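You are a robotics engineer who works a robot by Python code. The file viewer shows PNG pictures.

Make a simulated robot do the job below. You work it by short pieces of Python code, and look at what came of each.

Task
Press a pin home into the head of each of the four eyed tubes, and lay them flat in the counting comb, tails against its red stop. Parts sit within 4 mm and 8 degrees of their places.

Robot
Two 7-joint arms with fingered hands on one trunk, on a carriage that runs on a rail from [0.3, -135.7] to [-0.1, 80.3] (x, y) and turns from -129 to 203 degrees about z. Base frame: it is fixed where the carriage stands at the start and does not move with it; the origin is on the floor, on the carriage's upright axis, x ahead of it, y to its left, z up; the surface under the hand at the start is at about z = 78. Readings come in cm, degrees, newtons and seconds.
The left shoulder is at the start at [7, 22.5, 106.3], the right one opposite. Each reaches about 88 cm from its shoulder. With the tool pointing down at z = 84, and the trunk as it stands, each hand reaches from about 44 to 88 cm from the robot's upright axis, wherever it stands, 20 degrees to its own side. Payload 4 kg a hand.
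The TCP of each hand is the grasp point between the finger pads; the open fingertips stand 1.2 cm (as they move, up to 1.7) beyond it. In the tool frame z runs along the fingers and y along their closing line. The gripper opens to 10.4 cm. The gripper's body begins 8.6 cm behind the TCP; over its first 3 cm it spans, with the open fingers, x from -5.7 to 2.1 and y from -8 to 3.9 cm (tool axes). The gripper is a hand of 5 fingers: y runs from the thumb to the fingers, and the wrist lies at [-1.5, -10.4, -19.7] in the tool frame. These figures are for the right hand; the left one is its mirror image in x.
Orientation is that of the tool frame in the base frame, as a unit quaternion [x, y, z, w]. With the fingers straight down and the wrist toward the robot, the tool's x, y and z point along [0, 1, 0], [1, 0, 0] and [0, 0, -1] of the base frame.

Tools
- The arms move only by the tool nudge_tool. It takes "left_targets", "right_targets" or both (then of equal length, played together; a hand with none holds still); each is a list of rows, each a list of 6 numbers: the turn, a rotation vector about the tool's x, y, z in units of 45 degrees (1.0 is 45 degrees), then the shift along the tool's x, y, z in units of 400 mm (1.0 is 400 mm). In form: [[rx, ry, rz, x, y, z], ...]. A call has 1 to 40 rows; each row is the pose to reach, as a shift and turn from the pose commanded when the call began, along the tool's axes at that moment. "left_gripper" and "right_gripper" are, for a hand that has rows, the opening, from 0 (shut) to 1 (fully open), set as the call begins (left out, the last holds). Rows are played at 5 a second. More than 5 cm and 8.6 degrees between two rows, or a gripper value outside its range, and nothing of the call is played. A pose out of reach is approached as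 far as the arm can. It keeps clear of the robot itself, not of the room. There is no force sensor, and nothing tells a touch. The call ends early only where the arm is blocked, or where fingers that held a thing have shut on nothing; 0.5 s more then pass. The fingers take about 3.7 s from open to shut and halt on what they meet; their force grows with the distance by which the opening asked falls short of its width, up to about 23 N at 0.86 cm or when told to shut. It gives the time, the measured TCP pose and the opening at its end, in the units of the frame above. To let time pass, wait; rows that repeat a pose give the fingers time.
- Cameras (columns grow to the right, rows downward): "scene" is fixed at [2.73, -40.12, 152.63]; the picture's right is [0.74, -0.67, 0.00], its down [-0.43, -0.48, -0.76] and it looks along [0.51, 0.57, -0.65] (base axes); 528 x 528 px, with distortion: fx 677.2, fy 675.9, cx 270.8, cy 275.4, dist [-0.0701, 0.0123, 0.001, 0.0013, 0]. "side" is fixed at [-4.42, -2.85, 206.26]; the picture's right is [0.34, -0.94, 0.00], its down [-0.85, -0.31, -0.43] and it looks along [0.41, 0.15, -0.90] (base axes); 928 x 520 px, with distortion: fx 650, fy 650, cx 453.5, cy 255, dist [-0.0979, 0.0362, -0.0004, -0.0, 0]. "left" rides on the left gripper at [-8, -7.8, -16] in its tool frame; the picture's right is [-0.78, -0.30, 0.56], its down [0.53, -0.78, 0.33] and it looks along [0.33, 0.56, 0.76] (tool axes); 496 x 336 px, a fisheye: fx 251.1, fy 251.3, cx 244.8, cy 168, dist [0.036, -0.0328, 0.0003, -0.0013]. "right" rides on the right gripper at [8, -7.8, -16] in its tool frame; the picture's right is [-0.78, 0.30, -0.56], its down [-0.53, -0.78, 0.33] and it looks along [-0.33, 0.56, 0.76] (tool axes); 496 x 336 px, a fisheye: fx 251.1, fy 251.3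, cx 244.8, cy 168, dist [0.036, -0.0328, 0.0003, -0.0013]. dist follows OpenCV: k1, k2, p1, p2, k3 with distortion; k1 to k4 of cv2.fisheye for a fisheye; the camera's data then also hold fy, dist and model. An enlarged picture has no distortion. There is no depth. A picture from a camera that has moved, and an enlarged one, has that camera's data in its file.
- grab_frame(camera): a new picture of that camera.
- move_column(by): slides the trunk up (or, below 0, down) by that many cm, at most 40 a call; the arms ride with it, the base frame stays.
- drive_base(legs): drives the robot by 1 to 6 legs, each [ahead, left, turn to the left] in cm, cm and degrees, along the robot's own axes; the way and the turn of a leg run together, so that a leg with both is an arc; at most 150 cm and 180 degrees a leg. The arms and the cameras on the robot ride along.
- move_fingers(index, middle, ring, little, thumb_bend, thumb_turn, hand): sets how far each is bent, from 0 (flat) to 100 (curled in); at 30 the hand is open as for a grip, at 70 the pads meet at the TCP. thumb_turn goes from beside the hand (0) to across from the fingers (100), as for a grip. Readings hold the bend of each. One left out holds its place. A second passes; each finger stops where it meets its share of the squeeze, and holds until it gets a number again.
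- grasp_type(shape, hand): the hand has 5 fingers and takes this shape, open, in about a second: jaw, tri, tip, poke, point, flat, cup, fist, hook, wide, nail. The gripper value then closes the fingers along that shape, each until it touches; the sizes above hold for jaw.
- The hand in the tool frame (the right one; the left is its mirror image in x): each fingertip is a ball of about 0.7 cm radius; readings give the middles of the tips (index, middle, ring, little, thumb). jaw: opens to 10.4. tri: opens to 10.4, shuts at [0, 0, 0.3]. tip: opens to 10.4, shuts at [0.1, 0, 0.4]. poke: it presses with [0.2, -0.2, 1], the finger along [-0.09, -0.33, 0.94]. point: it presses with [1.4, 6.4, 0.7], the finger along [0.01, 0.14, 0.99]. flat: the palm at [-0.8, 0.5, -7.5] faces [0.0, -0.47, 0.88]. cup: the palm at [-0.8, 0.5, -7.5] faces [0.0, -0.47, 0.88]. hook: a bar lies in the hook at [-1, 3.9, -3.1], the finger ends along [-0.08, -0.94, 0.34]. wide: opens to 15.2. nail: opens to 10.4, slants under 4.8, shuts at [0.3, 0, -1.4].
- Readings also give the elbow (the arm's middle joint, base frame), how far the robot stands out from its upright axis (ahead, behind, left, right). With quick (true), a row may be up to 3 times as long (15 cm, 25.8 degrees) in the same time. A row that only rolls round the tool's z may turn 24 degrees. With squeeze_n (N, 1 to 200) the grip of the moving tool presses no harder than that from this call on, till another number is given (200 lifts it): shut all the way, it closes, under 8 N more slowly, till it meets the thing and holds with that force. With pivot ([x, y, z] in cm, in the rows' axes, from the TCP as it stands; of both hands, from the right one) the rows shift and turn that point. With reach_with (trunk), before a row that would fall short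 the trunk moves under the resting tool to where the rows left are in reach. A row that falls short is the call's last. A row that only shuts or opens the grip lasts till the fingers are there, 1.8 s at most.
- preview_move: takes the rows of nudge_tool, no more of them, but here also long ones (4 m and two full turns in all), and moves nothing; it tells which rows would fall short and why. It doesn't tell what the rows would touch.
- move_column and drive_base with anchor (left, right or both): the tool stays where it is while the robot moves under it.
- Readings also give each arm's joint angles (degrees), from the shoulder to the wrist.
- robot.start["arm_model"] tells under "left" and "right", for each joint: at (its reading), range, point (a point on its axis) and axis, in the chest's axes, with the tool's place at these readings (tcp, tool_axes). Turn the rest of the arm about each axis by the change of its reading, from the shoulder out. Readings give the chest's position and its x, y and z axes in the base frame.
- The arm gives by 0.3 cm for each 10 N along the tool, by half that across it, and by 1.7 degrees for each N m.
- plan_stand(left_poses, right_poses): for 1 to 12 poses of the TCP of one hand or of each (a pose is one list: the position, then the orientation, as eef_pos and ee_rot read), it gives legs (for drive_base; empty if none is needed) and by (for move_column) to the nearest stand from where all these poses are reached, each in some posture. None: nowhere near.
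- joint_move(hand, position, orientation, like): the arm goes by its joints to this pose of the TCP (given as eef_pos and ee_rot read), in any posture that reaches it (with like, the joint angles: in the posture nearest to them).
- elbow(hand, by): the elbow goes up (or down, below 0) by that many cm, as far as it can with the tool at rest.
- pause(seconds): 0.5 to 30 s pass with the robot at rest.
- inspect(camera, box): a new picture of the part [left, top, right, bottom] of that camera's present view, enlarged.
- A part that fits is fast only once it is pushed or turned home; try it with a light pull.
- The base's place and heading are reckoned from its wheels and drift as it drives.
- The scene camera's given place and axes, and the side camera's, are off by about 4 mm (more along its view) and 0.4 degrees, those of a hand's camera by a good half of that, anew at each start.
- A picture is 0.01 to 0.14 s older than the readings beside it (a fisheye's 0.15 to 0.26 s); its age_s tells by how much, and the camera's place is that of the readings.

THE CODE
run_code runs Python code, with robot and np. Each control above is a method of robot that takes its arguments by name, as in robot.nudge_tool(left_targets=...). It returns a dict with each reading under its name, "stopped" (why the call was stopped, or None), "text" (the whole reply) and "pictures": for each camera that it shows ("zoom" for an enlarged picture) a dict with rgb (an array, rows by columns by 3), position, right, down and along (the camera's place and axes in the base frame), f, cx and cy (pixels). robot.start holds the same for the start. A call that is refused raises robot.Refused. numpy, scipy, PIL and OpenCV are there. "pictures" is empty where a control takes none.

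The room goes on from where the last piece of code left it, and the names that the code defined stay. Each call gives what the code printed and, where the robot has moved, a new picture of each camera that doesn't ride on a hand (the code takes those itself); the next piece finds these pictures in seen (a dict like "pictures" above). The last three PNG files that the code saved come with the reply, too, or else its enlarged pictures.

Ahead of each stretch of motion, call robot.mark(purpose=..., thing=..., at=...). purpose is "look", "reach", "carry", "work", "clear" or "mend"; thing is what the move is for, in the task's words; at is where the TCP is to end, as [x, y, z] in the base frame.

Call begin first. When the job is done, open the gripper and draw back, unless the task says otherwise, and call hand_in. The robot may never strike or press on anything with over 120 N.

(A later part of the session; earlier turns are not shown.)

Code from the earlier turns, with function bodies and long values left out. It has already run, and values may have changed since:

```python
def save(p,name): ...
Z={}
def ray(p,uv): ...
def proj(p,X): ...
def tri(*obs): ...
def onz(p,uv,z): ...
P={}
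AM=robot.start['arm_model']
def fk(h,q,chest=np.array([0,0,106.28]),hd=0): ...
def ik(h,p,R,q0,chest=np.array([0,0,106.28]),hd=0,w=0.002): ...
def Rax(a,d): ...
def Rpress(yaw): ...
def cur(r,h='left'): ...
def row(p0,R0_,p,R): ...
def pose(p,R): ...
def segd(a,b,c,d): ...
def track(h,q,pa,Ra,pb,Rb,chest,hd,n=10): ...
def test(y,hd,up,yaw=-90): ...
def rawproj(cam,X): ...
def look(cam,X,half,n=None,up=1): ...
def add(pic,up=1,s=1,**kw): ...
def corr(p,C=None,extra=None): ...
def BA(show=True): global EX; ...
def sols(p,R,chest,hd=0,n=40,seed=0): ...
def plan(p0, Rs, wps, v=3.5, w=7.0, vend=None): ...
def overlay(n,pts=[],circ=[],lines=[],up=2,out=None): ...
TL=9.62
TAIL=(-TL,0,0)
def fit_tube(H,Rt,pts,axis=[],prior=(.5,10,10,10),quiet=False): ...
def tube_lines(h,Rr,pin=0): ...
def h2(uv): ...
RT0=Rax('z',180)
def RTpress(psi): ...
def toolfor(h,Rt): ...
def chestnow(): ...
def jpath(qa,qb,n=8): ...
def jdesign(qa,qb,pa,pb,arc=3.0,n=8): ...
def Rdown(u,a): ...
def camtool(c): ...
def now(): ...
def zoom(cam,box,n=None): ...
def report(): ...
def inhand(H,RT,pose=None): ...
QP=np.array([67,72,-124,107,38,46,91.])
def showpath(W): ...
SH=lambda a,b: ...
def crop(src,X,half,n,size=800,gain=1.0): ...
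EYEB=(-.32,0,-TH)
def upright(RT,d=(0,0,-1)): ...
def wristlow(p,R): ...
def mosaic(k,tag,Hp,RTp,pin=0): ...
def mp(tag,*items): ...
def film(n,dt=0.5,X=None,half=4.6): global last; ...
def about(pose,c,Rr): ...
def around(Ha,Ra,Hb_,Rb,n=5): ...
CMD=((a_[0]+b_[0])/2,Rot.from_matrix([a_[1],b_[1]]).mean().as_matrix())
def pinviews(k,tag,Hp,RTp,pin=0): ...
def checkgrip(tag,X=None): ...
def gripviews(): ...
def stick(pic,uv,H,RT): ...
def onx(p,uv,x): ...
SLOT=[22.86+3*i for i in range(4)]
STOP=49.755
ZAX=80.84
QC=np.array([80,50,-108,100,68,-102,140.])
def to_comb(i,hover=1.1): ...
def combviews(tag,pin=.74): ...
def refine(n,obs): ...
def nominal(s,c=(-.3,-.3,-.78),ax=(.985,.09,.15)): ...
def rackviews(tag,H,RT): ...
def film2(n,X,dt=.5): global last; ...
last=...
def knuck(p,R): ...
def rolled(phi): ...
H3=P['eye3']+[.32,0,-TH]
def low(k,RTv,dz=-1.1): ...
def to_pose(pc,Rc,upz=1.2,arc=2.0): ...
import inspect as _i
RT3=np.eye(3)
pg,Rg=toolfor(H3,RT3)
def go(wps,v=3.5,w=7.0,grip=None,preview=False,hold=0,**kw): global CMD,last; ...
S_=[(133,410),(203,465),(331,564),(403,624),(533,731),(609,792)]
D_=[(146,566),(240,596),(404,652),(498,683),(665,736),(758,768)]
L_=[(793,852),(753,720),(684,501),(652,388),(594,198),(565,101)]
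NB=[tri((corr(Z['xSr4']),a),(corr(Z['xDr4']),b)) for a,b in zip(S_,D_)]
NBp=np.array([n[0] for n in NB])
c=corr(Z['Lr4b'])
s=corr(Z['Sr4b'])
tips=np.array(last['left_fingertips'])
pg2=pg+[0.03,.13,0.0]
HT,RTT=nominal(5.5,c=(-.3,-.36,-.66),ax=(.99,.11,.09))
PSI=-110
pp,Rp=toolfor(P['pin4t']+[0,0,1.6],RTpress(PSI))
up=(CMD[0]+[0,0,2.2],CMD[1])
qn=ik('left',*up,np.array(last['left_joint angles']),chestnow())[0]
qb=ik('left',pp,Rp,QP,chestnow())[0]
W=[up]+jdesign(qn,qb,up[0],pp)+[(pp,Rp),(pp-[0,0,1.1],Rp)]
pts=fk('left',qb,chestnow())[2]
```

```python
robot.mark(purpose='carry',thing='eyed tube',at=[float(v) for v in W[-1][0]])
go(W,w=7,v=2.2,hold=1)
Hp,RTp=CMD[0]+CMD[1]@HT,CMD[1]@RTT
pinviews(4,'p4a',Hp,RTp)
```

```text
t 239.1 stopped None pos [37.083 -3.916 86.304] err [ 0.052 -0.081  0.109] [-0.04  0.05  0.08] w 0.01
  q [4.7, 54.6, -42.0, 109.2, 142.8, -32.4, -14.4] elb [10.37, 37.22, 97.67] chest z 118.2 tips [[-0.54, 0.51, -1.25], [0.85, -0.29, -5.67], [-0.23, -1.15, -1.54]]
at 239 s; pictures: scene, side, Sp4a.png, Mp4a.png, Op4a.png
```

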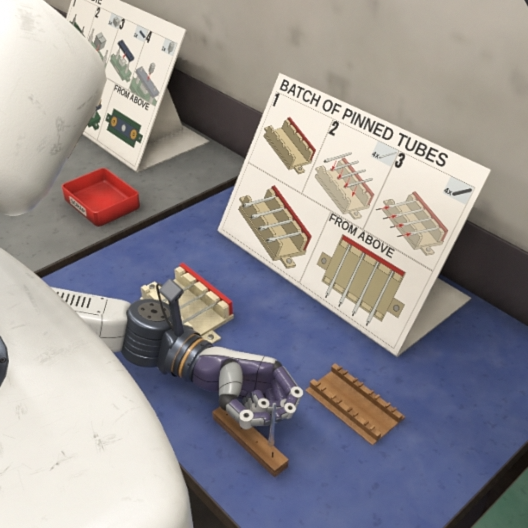

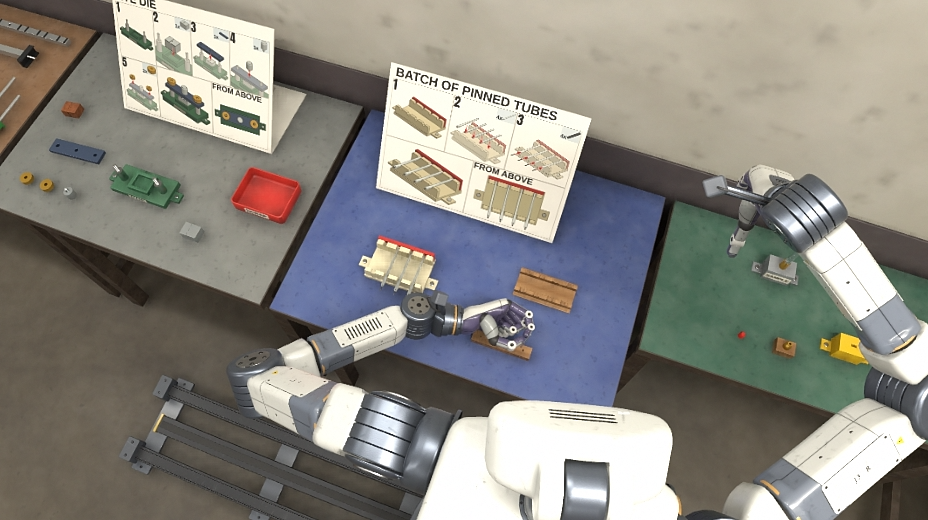

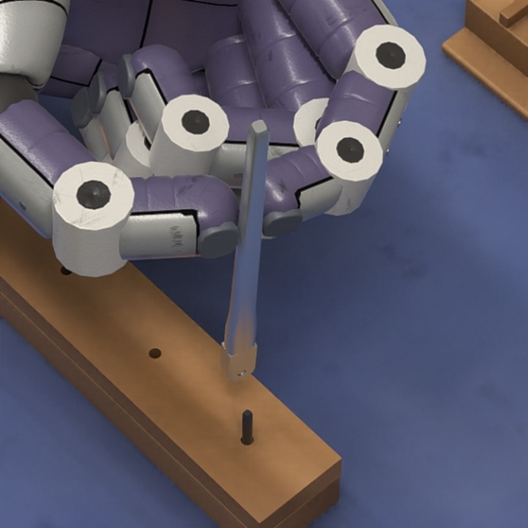

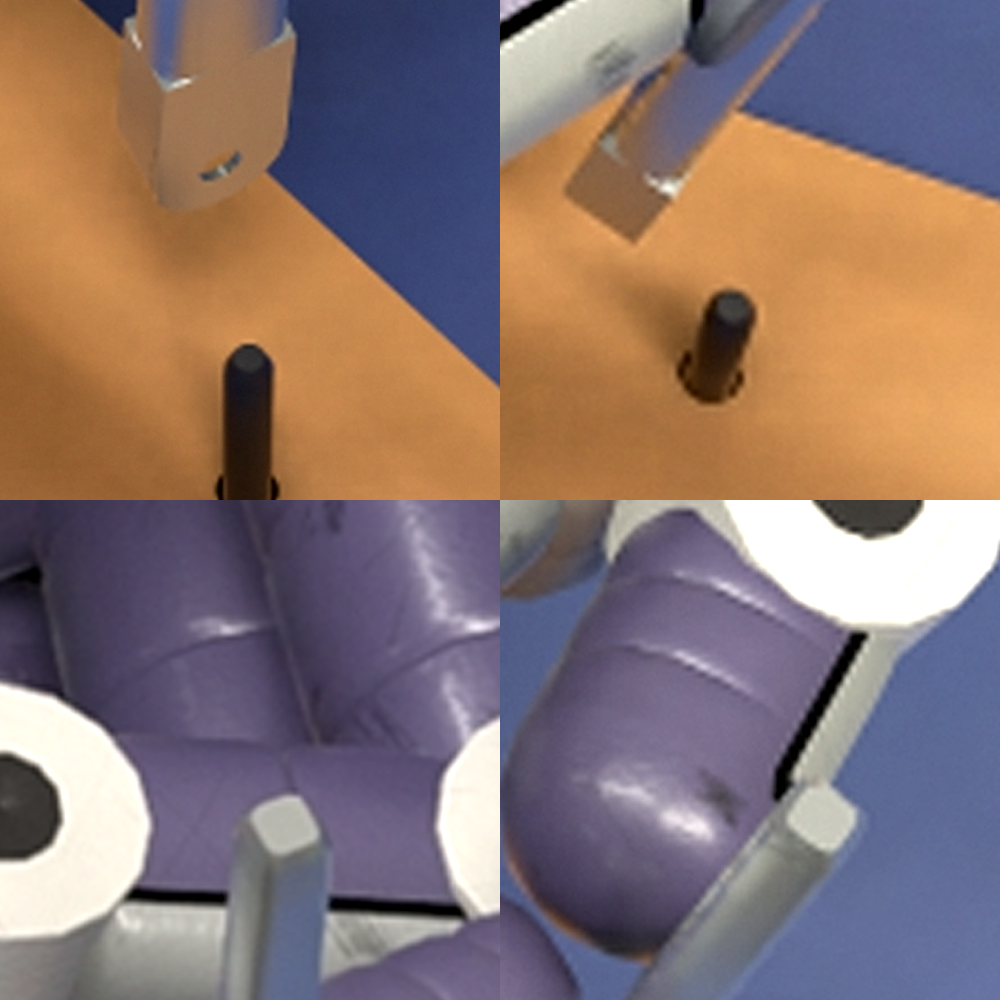

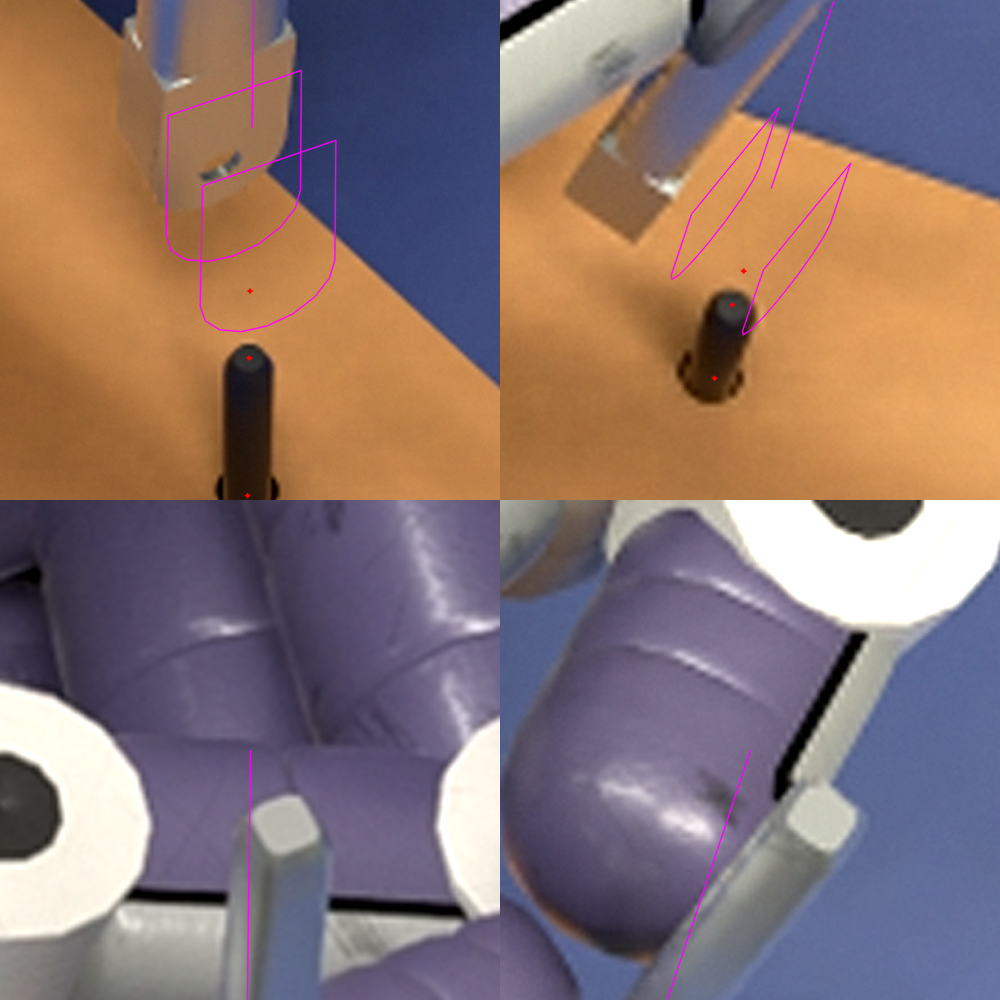

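```python
H,RT=fit_tube(Hp,RTp,mp('p4a',(SH(1,1),(124,27)),(SH(1,-1),(165,90)),(SH(-1,-1),(296,37)),(EYEB,(221,166)),(SH(1,1),(598,143)),(SH(1,-1),(672,198)),(TAIL,(285,825)),(TAIL,(823,817))),prior=(1,40,20,20))
HT,RTT=inhand(H,RT);mosaic(4,'p4a',H,RT)
RTv=upright(RT);low(4,RTv)
print(AM['left']['range'])
# way to the comb from this posture
pc,Rc=toolfor([STOP-.35-TL,SLOT[3],ZAX+1.1],RT0)
qn=np.array(last['left_joint angles'])
for q0 in (QC,qn): print(ik('left',pc+[0,0,2],Rc,q0,chestnow()))
```

```text
res [-0.2 -1.   0.   1.2 -1.1  0.1 -0.4  0.4  0.5 -0.2  0.9 -1.2 -0.5  0.6  0.1 -0.6] sd [0.01 0.01 0.03 1.54 0.11 0.12]
mouth [37.189 -2.51  81.115] axis [ 0.042  0.105 -0.994] top [0.242 0.964 0.113] tail [36.787 -3.525 90.673]
in hand: mouth [ 5.18   0.256 -0.834] axis [ 0.993  0.113 -0.024] top [-0.011 -0.114 -0.993] at x=0 [ 0.   -0.33 -0.71]
[39.75  4.31 78.98] [40.18  3.51 78.87] [38.2   5.98 79.59] [36.79  7.48 80.18] [35.37 11.02 80.51] [38.77  0.17 79.48] [37.45  1.47 80.4 ] 
 (array([  2.,  49., -40., 103., 147., -39., -19.]), array([34.064, 18.244, 83.906]), array([0.414, 0.074, 0.907]), np.float64(78.40672367903558))
[[-66.0, 170.0], [-23.0, 147.0], [-147.0, 147.0], [2.0, 144.0], [-164.0, 164.0], [-115.0, 115.0], [-172.0, 172.0]]
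(array([  82.648,   69.619, -106.406,  107.946,   59.271,  -91.635,  140.962]), np.float64(0.0003172827586664501))
(array([-55.566, 140.816,   6.923, 107.939,  83.147, -53.837, 154.123]), np.float64(0.003954894280092299))
at 239 s; pictures: Op4a.png
```

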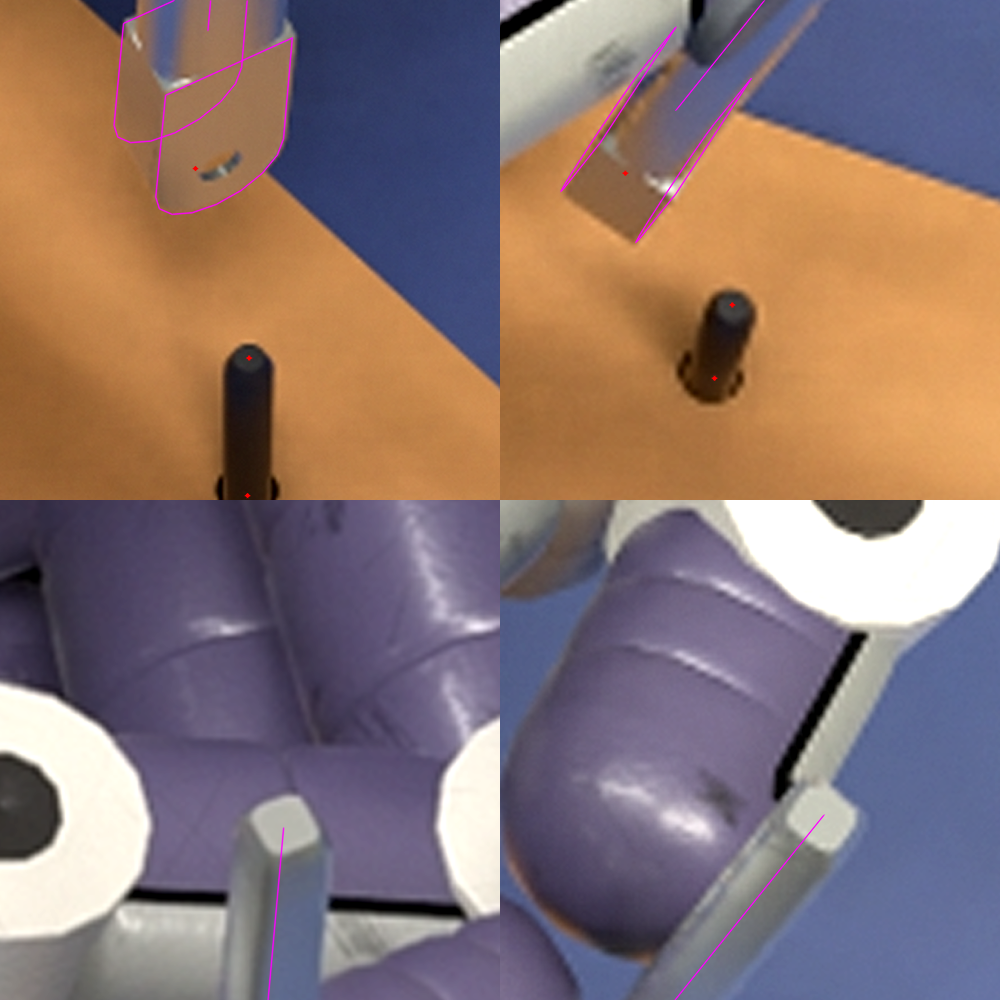

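```python
RTv=upright(RT,(0.008,0.03,-1));low(4,RTv,-.9)
tg=toolfor(P['pin4t']+[0,0,.15],RTv)
robot.mark(purpose='carry',thing='eyed tube',at=[float(v) for v in tg[0]])
go([tg],v=.6,w=2.5,hold=1)
Hp,RTp=CMD[0]+CMD[1]@HT,CMD[1]@RTT
pinviews(4,'p4b',Hp,RTp)
```

```text
[39.75  4.32 79.43] [40.19  3.52 79.29] [38.19  5.97 80.07] [36.78  7.46 80.7 ] [35.36 10.98 81.12] [38.77  0.17 79.8 ] [37.44  1.44 80.74] 
 (array([  3.,  50., -41., 104., 146., -37., -18.]), array([34.021, 18.101, 84.722]), array([0.39 , 0.041, 0.92 ]), np.float64(79.2763129899062))
t 239.7 stopped None pos [36.916 -4.119 85.99 ] err [-0.047 -0.048  0.08 ] [ 0.09 -0.11  0.22] w 0.01
  q [1.6, 50.7, -38.5, 106.3, 143.8, -36.5, -15.0] elb [9.43, 35.61, 95.48] chest z 118.18 tips [[-0.54, 0.51, -1.25], [0.85, -0.29, -5.67], [-0.23, -1.15, -1.54]]
at 240 s; pictures: scene, side, Sp4b.png, Mp4b.png, Op4b.png
```

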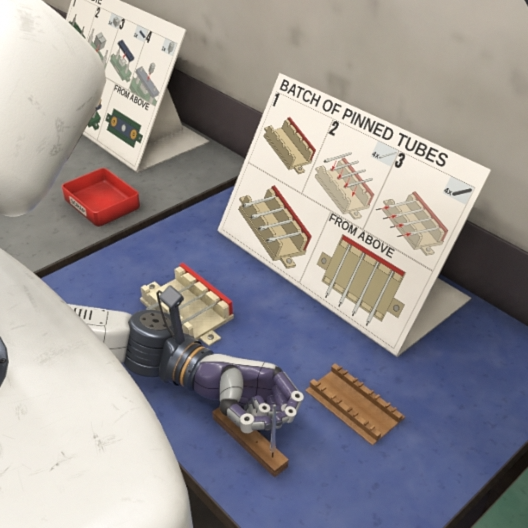

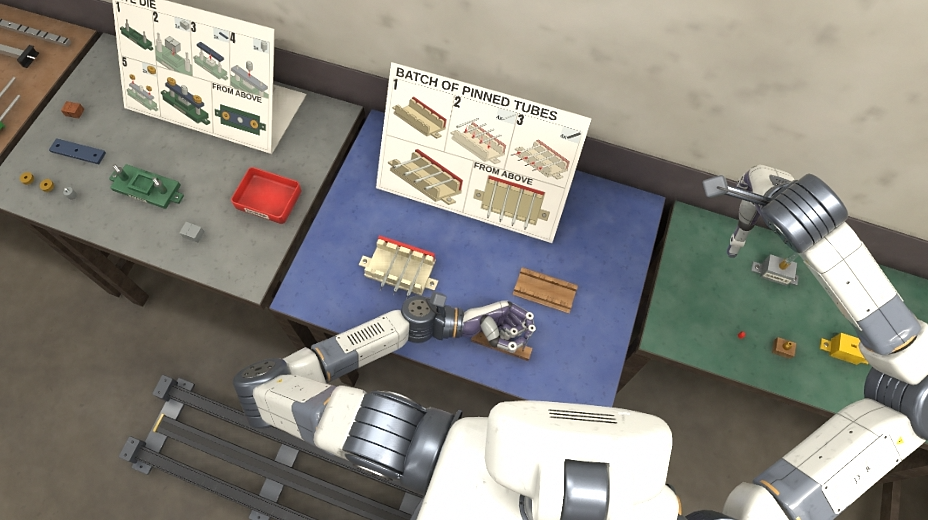

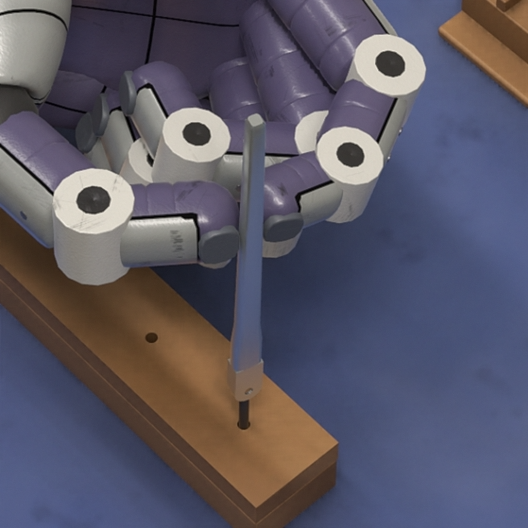

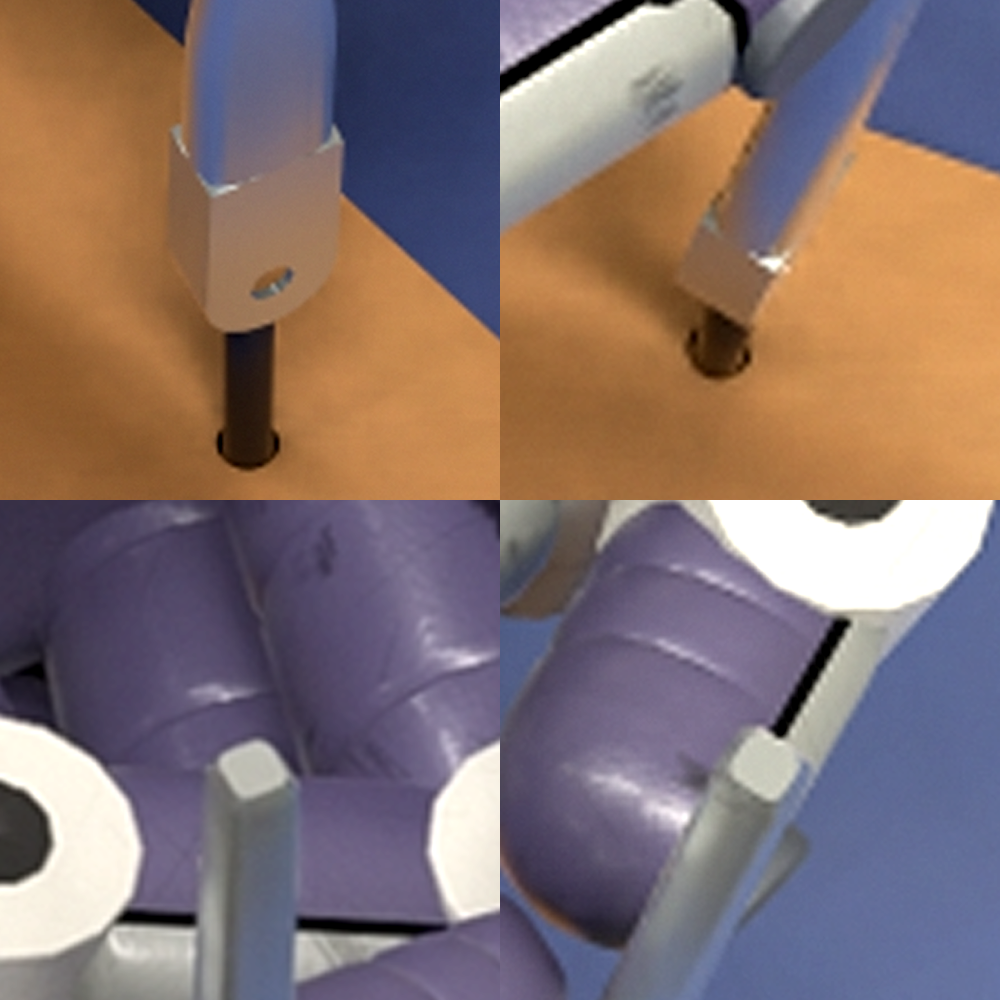

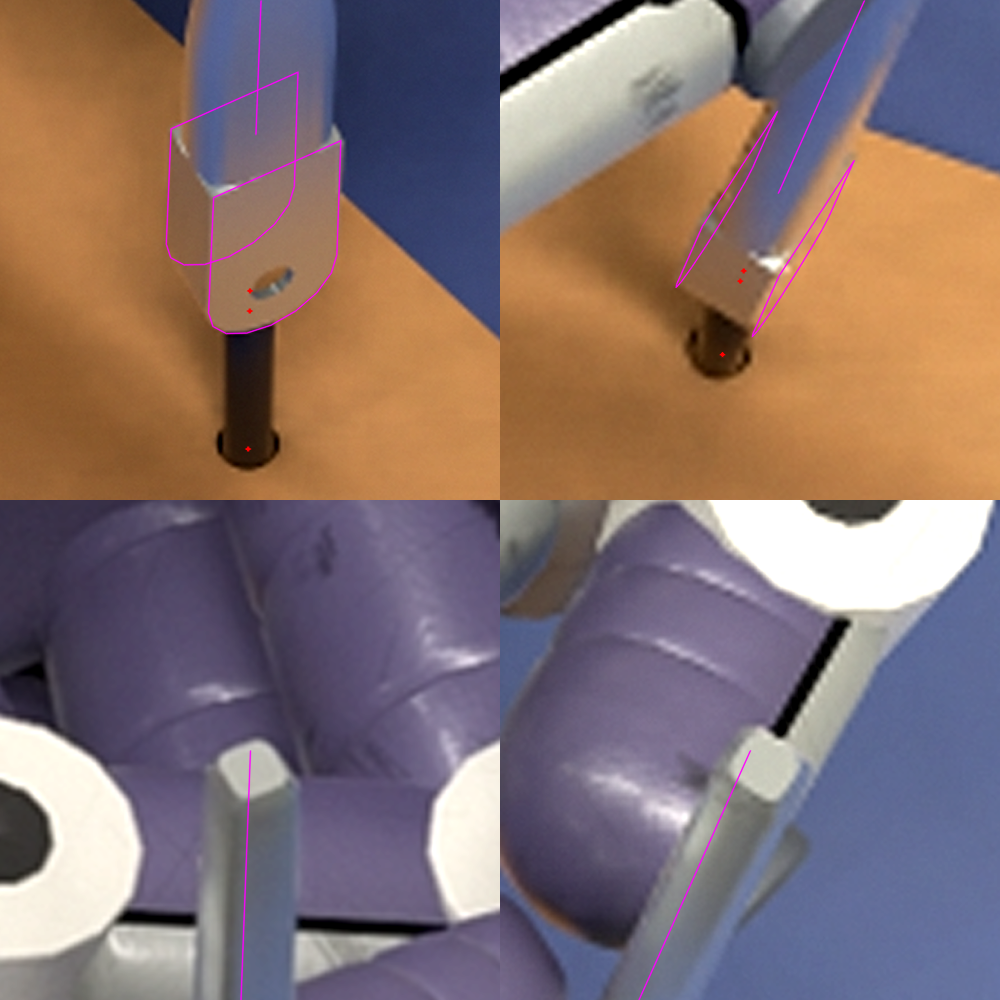

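```python
H,RT=fit_tube(Hp,RTp,mp('p4b',(SH(1,1),(172,130)),(SH(1,-1),(212,195)),(SH(-1,-1),(344,141)),(EYEB,(272,283)),(SH(1,1),(701,222)),(SH(1,-1),(777,274)),(TAIL,(252,769)),(TAIL,(766,765))),prior=(1,40,20,20))
print(H-P['pin4t']);inhand(H,RT);mosaic(4,'p4b',H,RT)
```

```text
res [ 0.1 -0.8  0.3  0.5 -0.6  0.2  0.2 -0.2  0.1  0.2  0.   0.   0.6 -0.1 -0.5  0.4] sd [0.01 0.01 0.03 1.57 0.11 0.1 ]
mouth [36.966 -3.121 80.73 ] axis [ 0.015  0.04  -0.999] top [0.263 0.964 0.042] tail [36.824 -3.502 90.341]
[0.018 0.013 0.139]
in hand: mouth [ 5.19   0.27  -0.852] axis [ 0.993  0.115 -0.035] top [-0.024 -0.096 -0.995] at x=0 [ 0.    -0.333 -0.669]
at 240 s; pictures: Op4b.png
```

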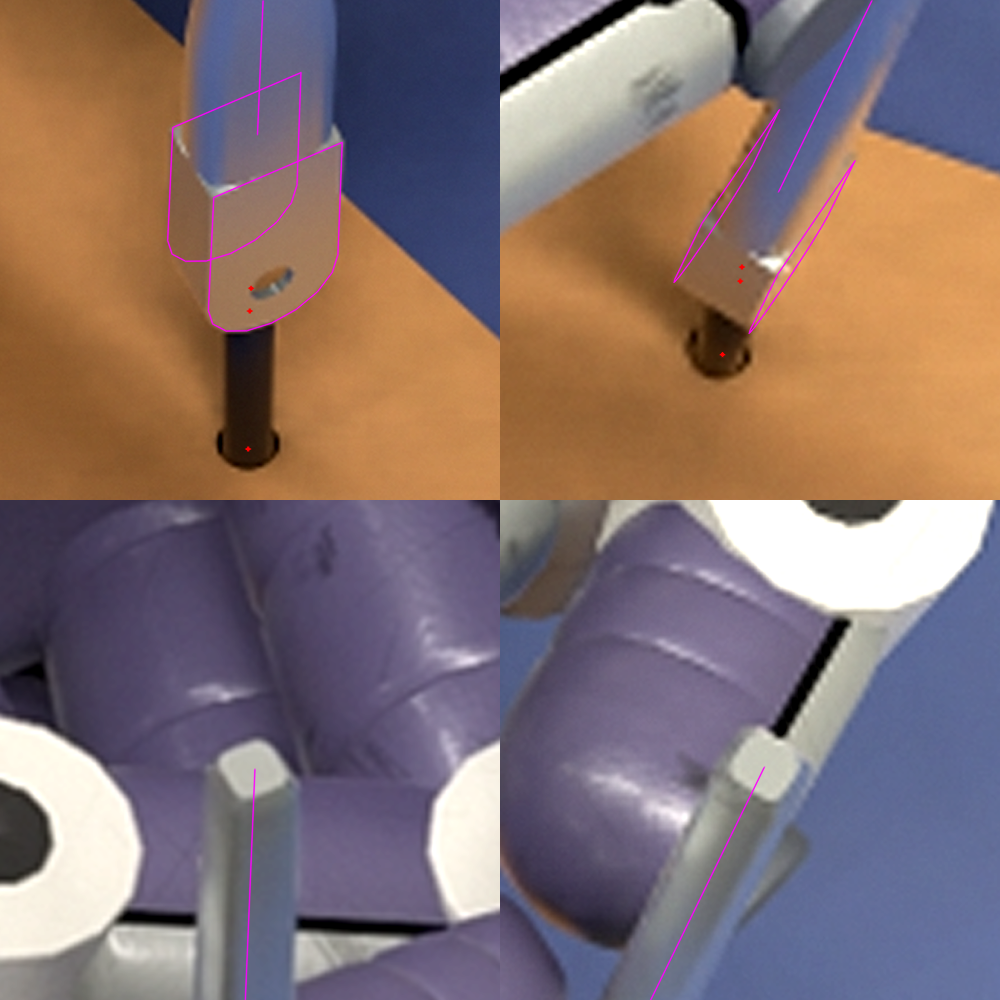

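```python
HT,RTT=inhand(H,RT)
RTv=upright(RT,(0.005,0.022,-1));low(4,RTv,-.95)
a=toolfor(P['pin4t']+[0,0,-.2],upright(RT,(0.012,0.034,-1)));b=toolfor(P['pin4t']+[-.02,-.02,-.95],RTv)
robot.mark(purpose='work',thing='pin into the head of the eyed tube',at=[float(v) for v in b[0]])
go([a,b],v=.35,w=2)
Hp,RTp=CMD[0]+CMD[1]@HT,CMD[1]@RTT
pinviews(4,'p4c',Hp,RTp)
```

```text
in hand: mouth [ 5.19   0.27  -0.852] axis [ 0.993  0.115 -0.035] top [-0.024 -0.096 -0.995] at x=0 [ 0.    -0.333 -0.669]
[39.73  4.31 79.23] [40.16  3.5  79.1 ] [38.18  5.97 79.86] [36.77  7.46 80.47] [35.35 10.99 80.85] [38.75  0.16 79.68] [37.43  1.45 80.62] 
 (array([  1.,  49., -38., 103., 145., -39., -16.]), array([34.048, 18.174, 84.337]), array([0.379, 0.051, 0.924]), np.float64(78.91129198788421))
t 241.3 stopped None pos [36.995 -4.027 84.901] err [ 0.019 -0.015  0.064] [ 0.35 -0.09  0.14] w 0.01
  q [1.1, 49.0, -38.2, 103.7, 144.3, -38.4, -16.1] elb [8.84, 35.07, 94.74] chest z 118.18 tips [[-0.54, 0.51, -1.25], [0.85, -0.29, -5.67], [-0.42, -1.1, -1.48]]
at 241 s; pictures: scene, side, Sp4c.png, Mp4c.png, Op4c.png
```

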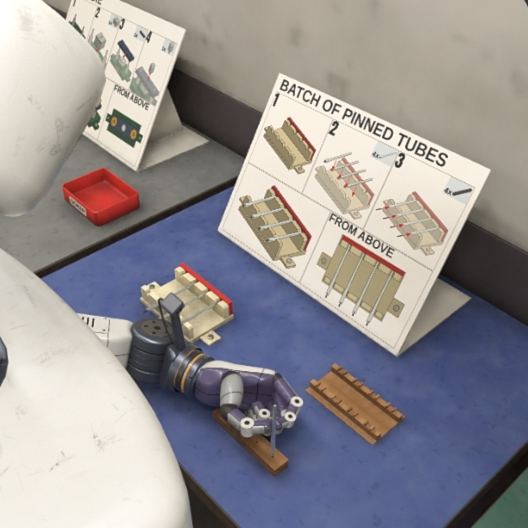

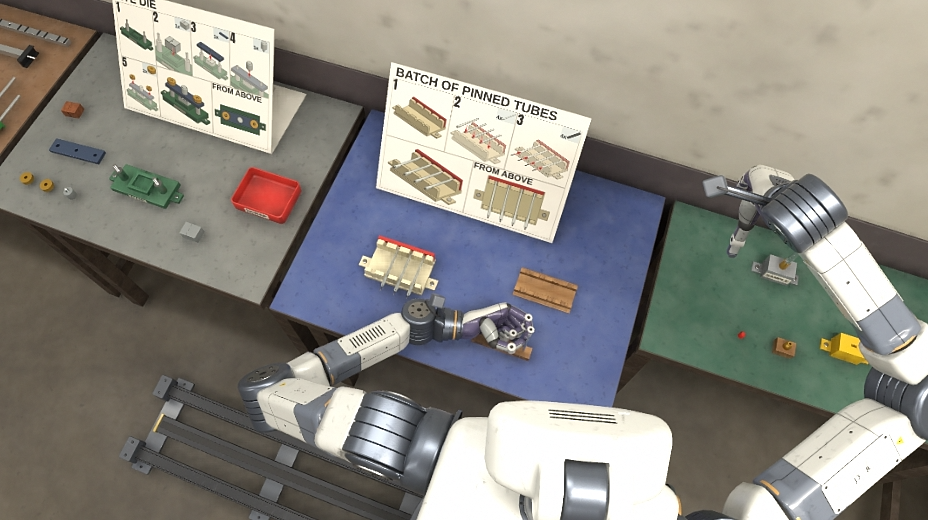

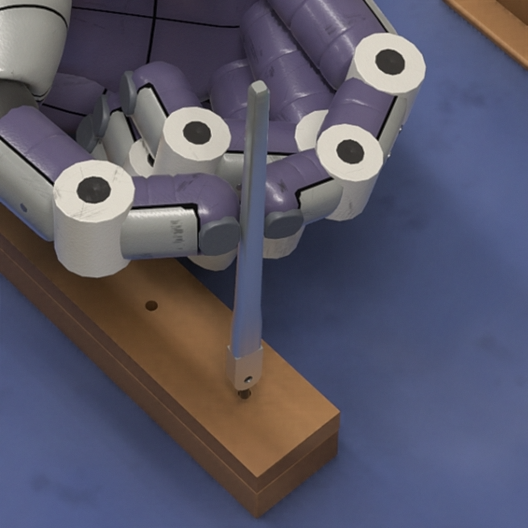

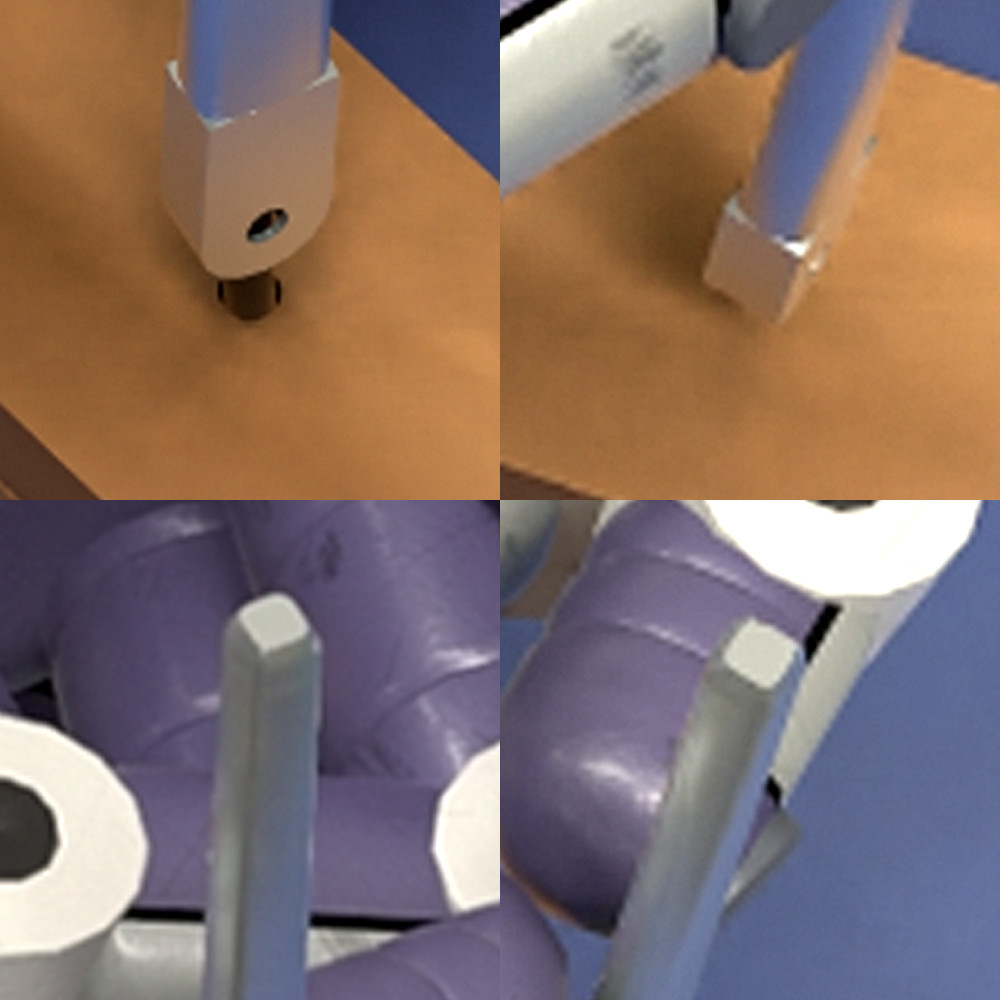

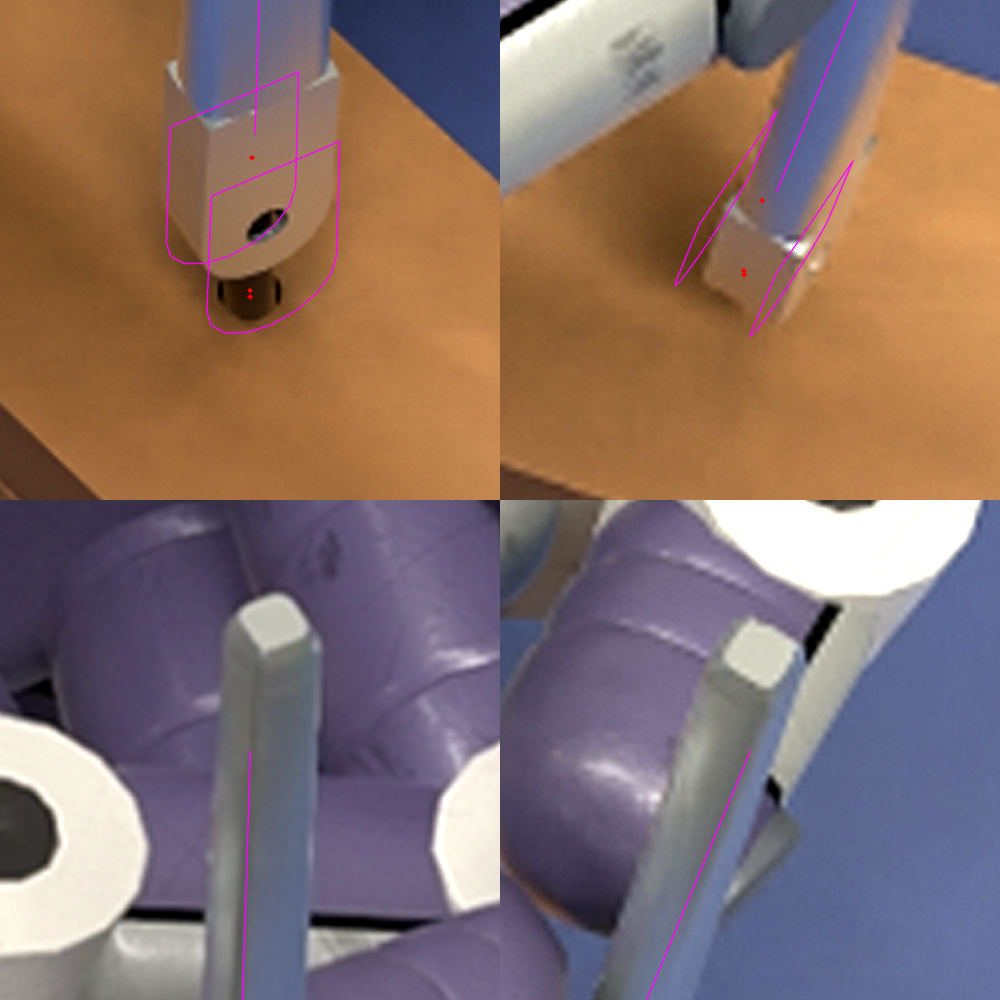

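```python
H,RT=fit_tube(Hp,RTp,mp('p4c',(SH(1,1),(166,66)),(SH(1,-1),(210,129)),(SH(-1,-1),(340,73)),(EYEB,(267,224)),(SH(1,1),(725,207)),(SH(1,-1),(800,256)),(TAIL,(274,622)),(TAIL,(760,652))),prior=(1,40,20,20))
print(H-P['pin4t']);inhand(H,RT);mosaic(4,'p4c',H,RT)
```

```text
res [ 0.  -0.4  0.2  0.5 -0.8  0.2  0.   0.3 -0.3 -0.2  0.6 -0.6  0.1 -0.3  0.   0.2] sd [0.01 0.01 0.03 1.6  0.12 0.11]
mouth [36.798 -3.244 80.267] axis [-0.031  0.003 -1.   ] top [ 0.223  0.975 -0.004] tail [37.099 -3.275 89.882]
[-0.149 -0.109 -0.324]
in hand: mouth [ 4.58   0.107 -0.715] axis [ 0.996  0.088 -0.005] top [ 0.007 -0.134 -0.991] at x=0 [ 0.    -0.298 -0.693]
at 241 s; pictures: Op4c.png
```

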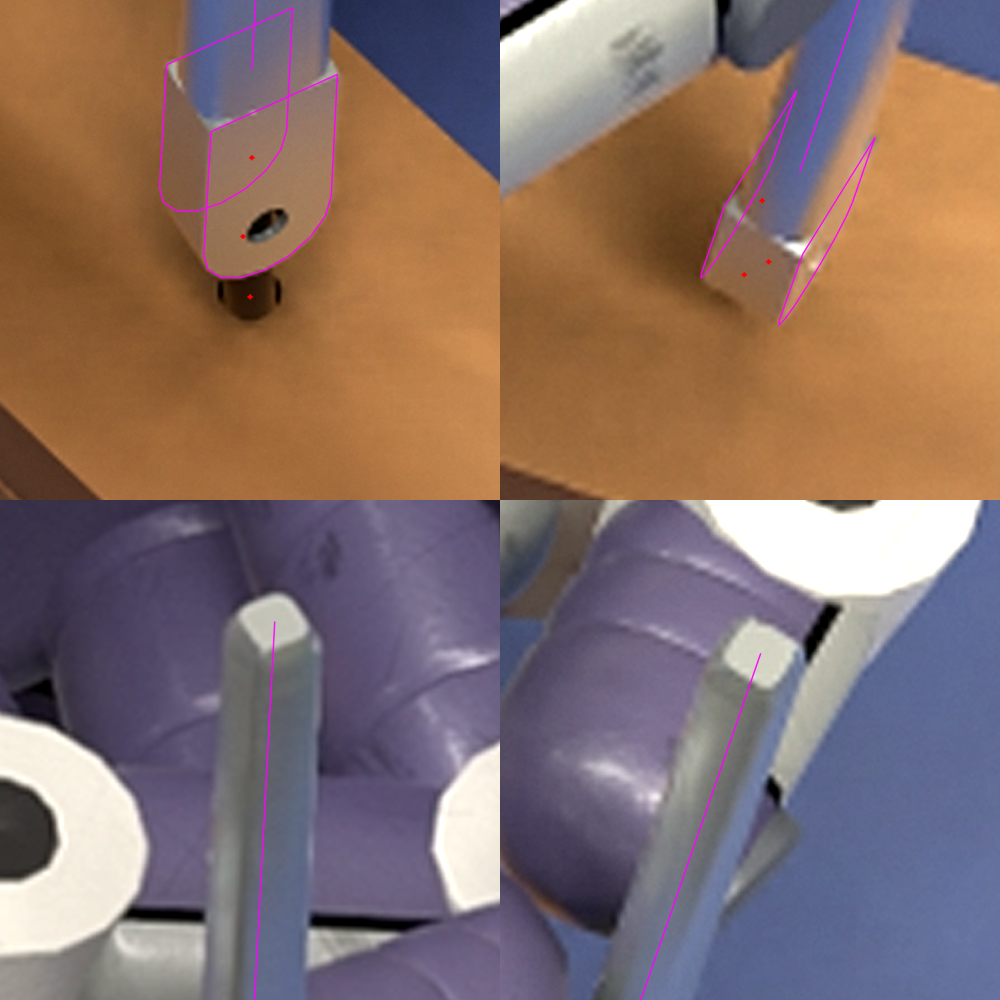

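```python
HT,RTT=inhand(H,RT)
d=Rax('z',0.7);piv=np.array([-.3,-.32,-.69]);HT=piv+d@(HT-piv);RTT=d@RTT
RTv=upright(Rax('z',-5)@RT,(0.003,0.012,-1));low(4,RTv,-.8)
a=toolfor([36.93,-3.15,80.38],RTv);print(a[0]-CMD[0])
robot.mark(purpose='mend',thing='pin in the head of the eyed tube',at=[float(v) for v in a[0]])
go([a],v=.3,w=2.6,hold=0)
Hp,RTp=CMD[0]+CMD[1]@HT,CMD[1]@RTT
pinviews(4,'p4d',Hp,RTp)
```

```text
in hand: mouth [ 4.58   0.107 -0.715] axis [ 0.996  0.088 -0.005] top [ 0.007 -0.134 -0.991] at x=0 [ 0.    -0.298 -0.693]
[40.48  4.15 78.92] [40.84  3.31 78.79] [39.06  5.93 79.54] [37.78  7.54 80.14] [36.66 11.17 80.53] [39.13  0.1  79.29] [37.9   1.49 80.22] 
 (array([  5.,  48., -40., 100., 143., -44., -16.]), array([35.912, 18.403, 84.083]), array([0.35 , 0.005, 0.937]), np.float64(78.72458756659191))
[-0.094  0.055  0.106]
t 242.6 stopped None pos [36.972 -4.063 84.931] err [ 0.091 -0.106 -0.011] [0.1  0.12 0.18] w 0.01
  q [5.0, 48.7, -40.1, 101.2, 142.6, -43.6, -15.0] elb [10.77, 35.35, 95.04] chest z 118.18 tips [[-0.54, 0.51, -1.25], [0.85, -0.29, -5.67], [-0.33, -1.16, -1.45]]
at 243 s; pictures: scene, side, Sp4d.png, Mp4d.png, Op4d.png
```

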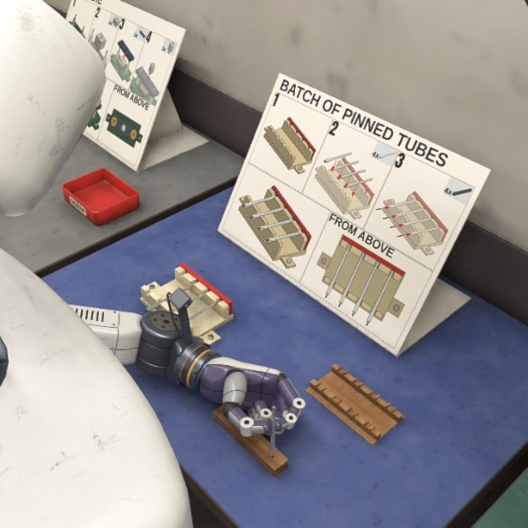

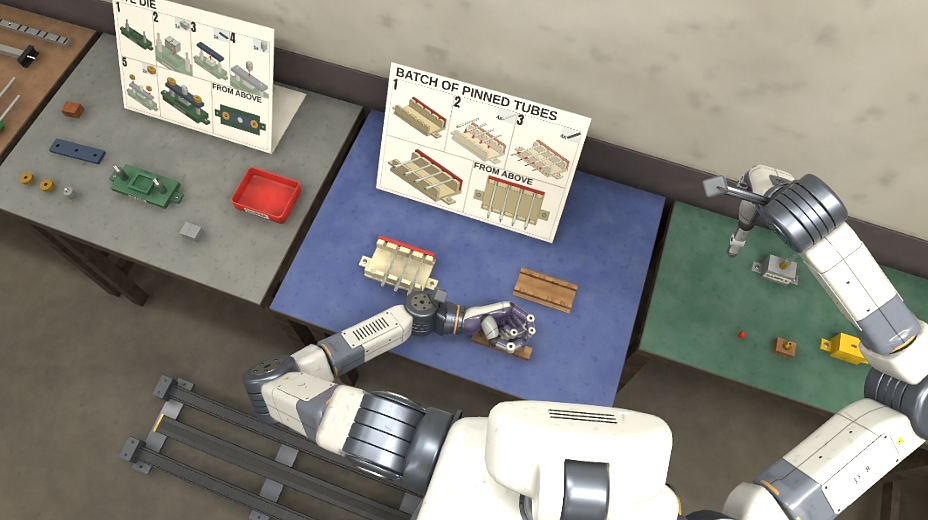

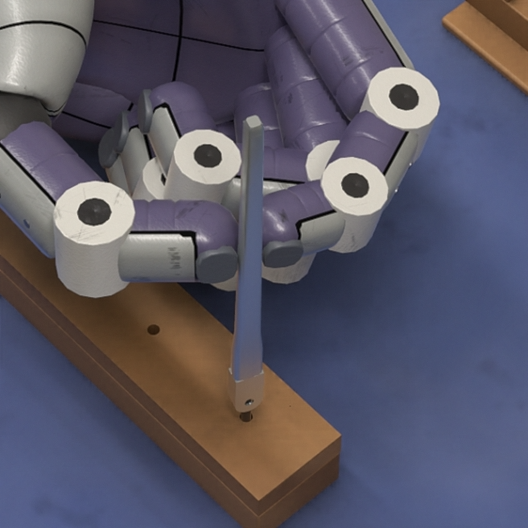

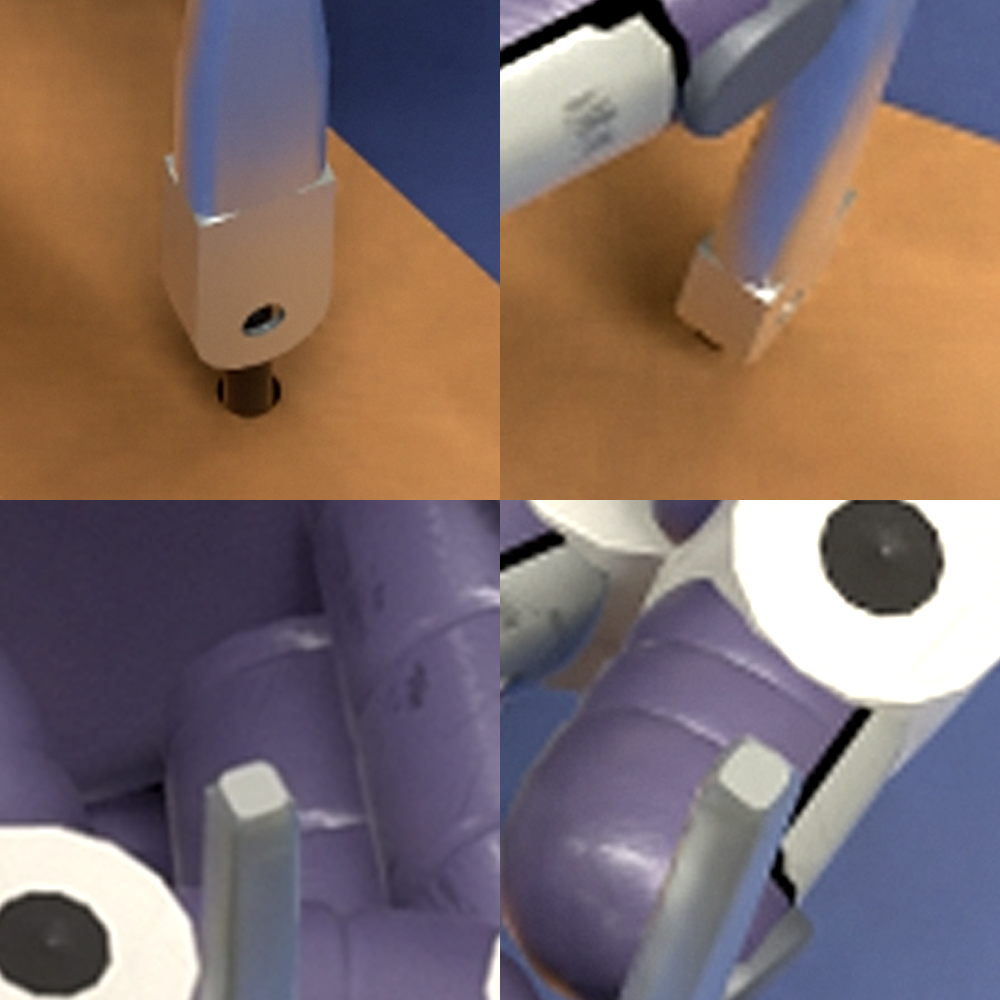

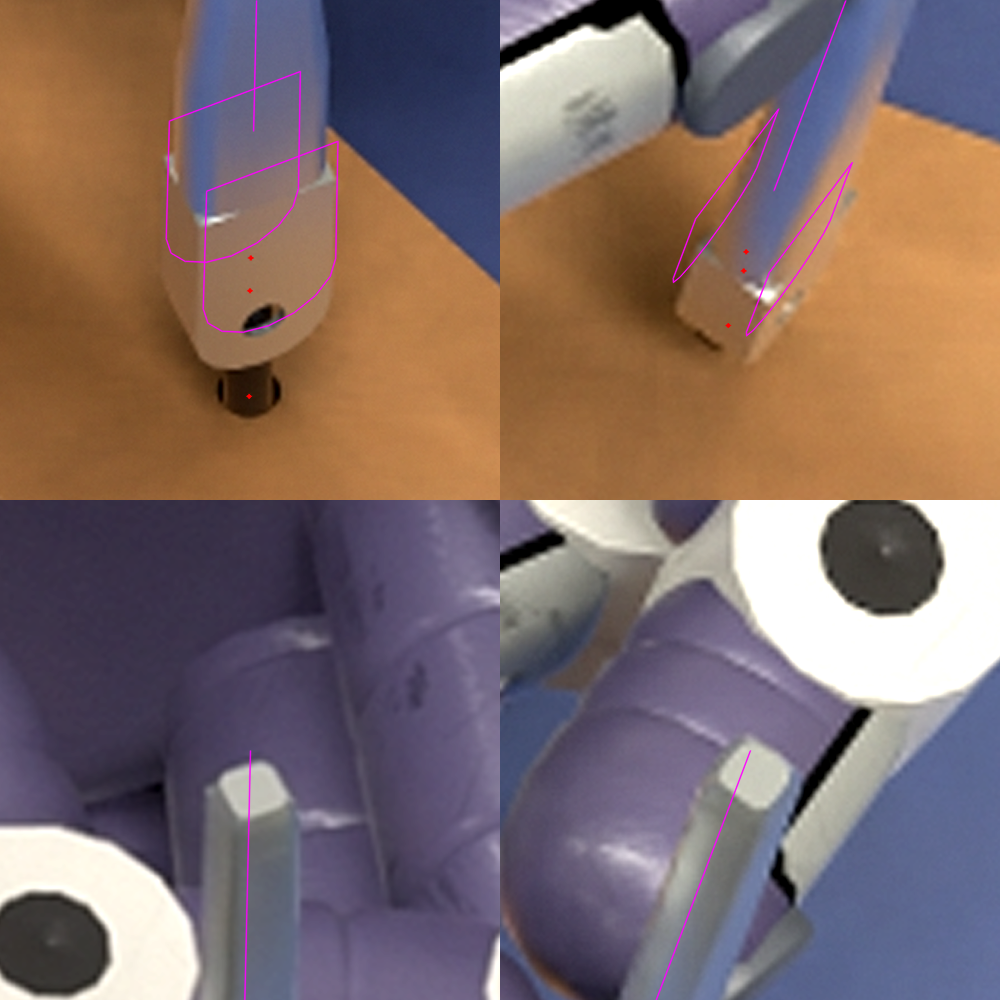

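```python
H,RT=fit_tube(Hp,RTp,mp('p4d',(SH(1,1),(164,160)),(SH(1,-1),(200,227)),(SH(-1,-1),(336,178)),(EYEB,(263,320)),(SH(1,1),(697,249)),(SH(1,-1),(769,305)),(SH(-1,-1),(856,196)),(TAIL,(254,789)),(TAIL,(755,774))),prior=(1,40,20,20))
print(H-P['pin4t']);inhand(H,RT);mosaic(4,'p4d',H,RT)
```

```text
res [ 0.  -0.4  0.1  0.5 -0.9  0.7 -0.   0.5  0.1 -0.3  0.4 -0.7 -0.3 -0.6 -0.4 -0.6  0.6  0.2] sd [0.01 0.01 0.02 1.23 0.1  0.1 ]
mouth [36.85  -3.201 80.221] axis [-0.001  0.013 -1.   ] top [0.318 0.948 0.012] tail [36.858 -3.33  89.84 ]
[-0.098 -0.067 -0.37 ]
in hand: mouth [ 4.737  0.133 -0.633] axis [ 0.995  0.096 -0.004] top [ 0.008 -0.123 -0.992] at x=0 [ 0.    -0.325 -0.613]
at 243 s; pictures: Op4d.png
```

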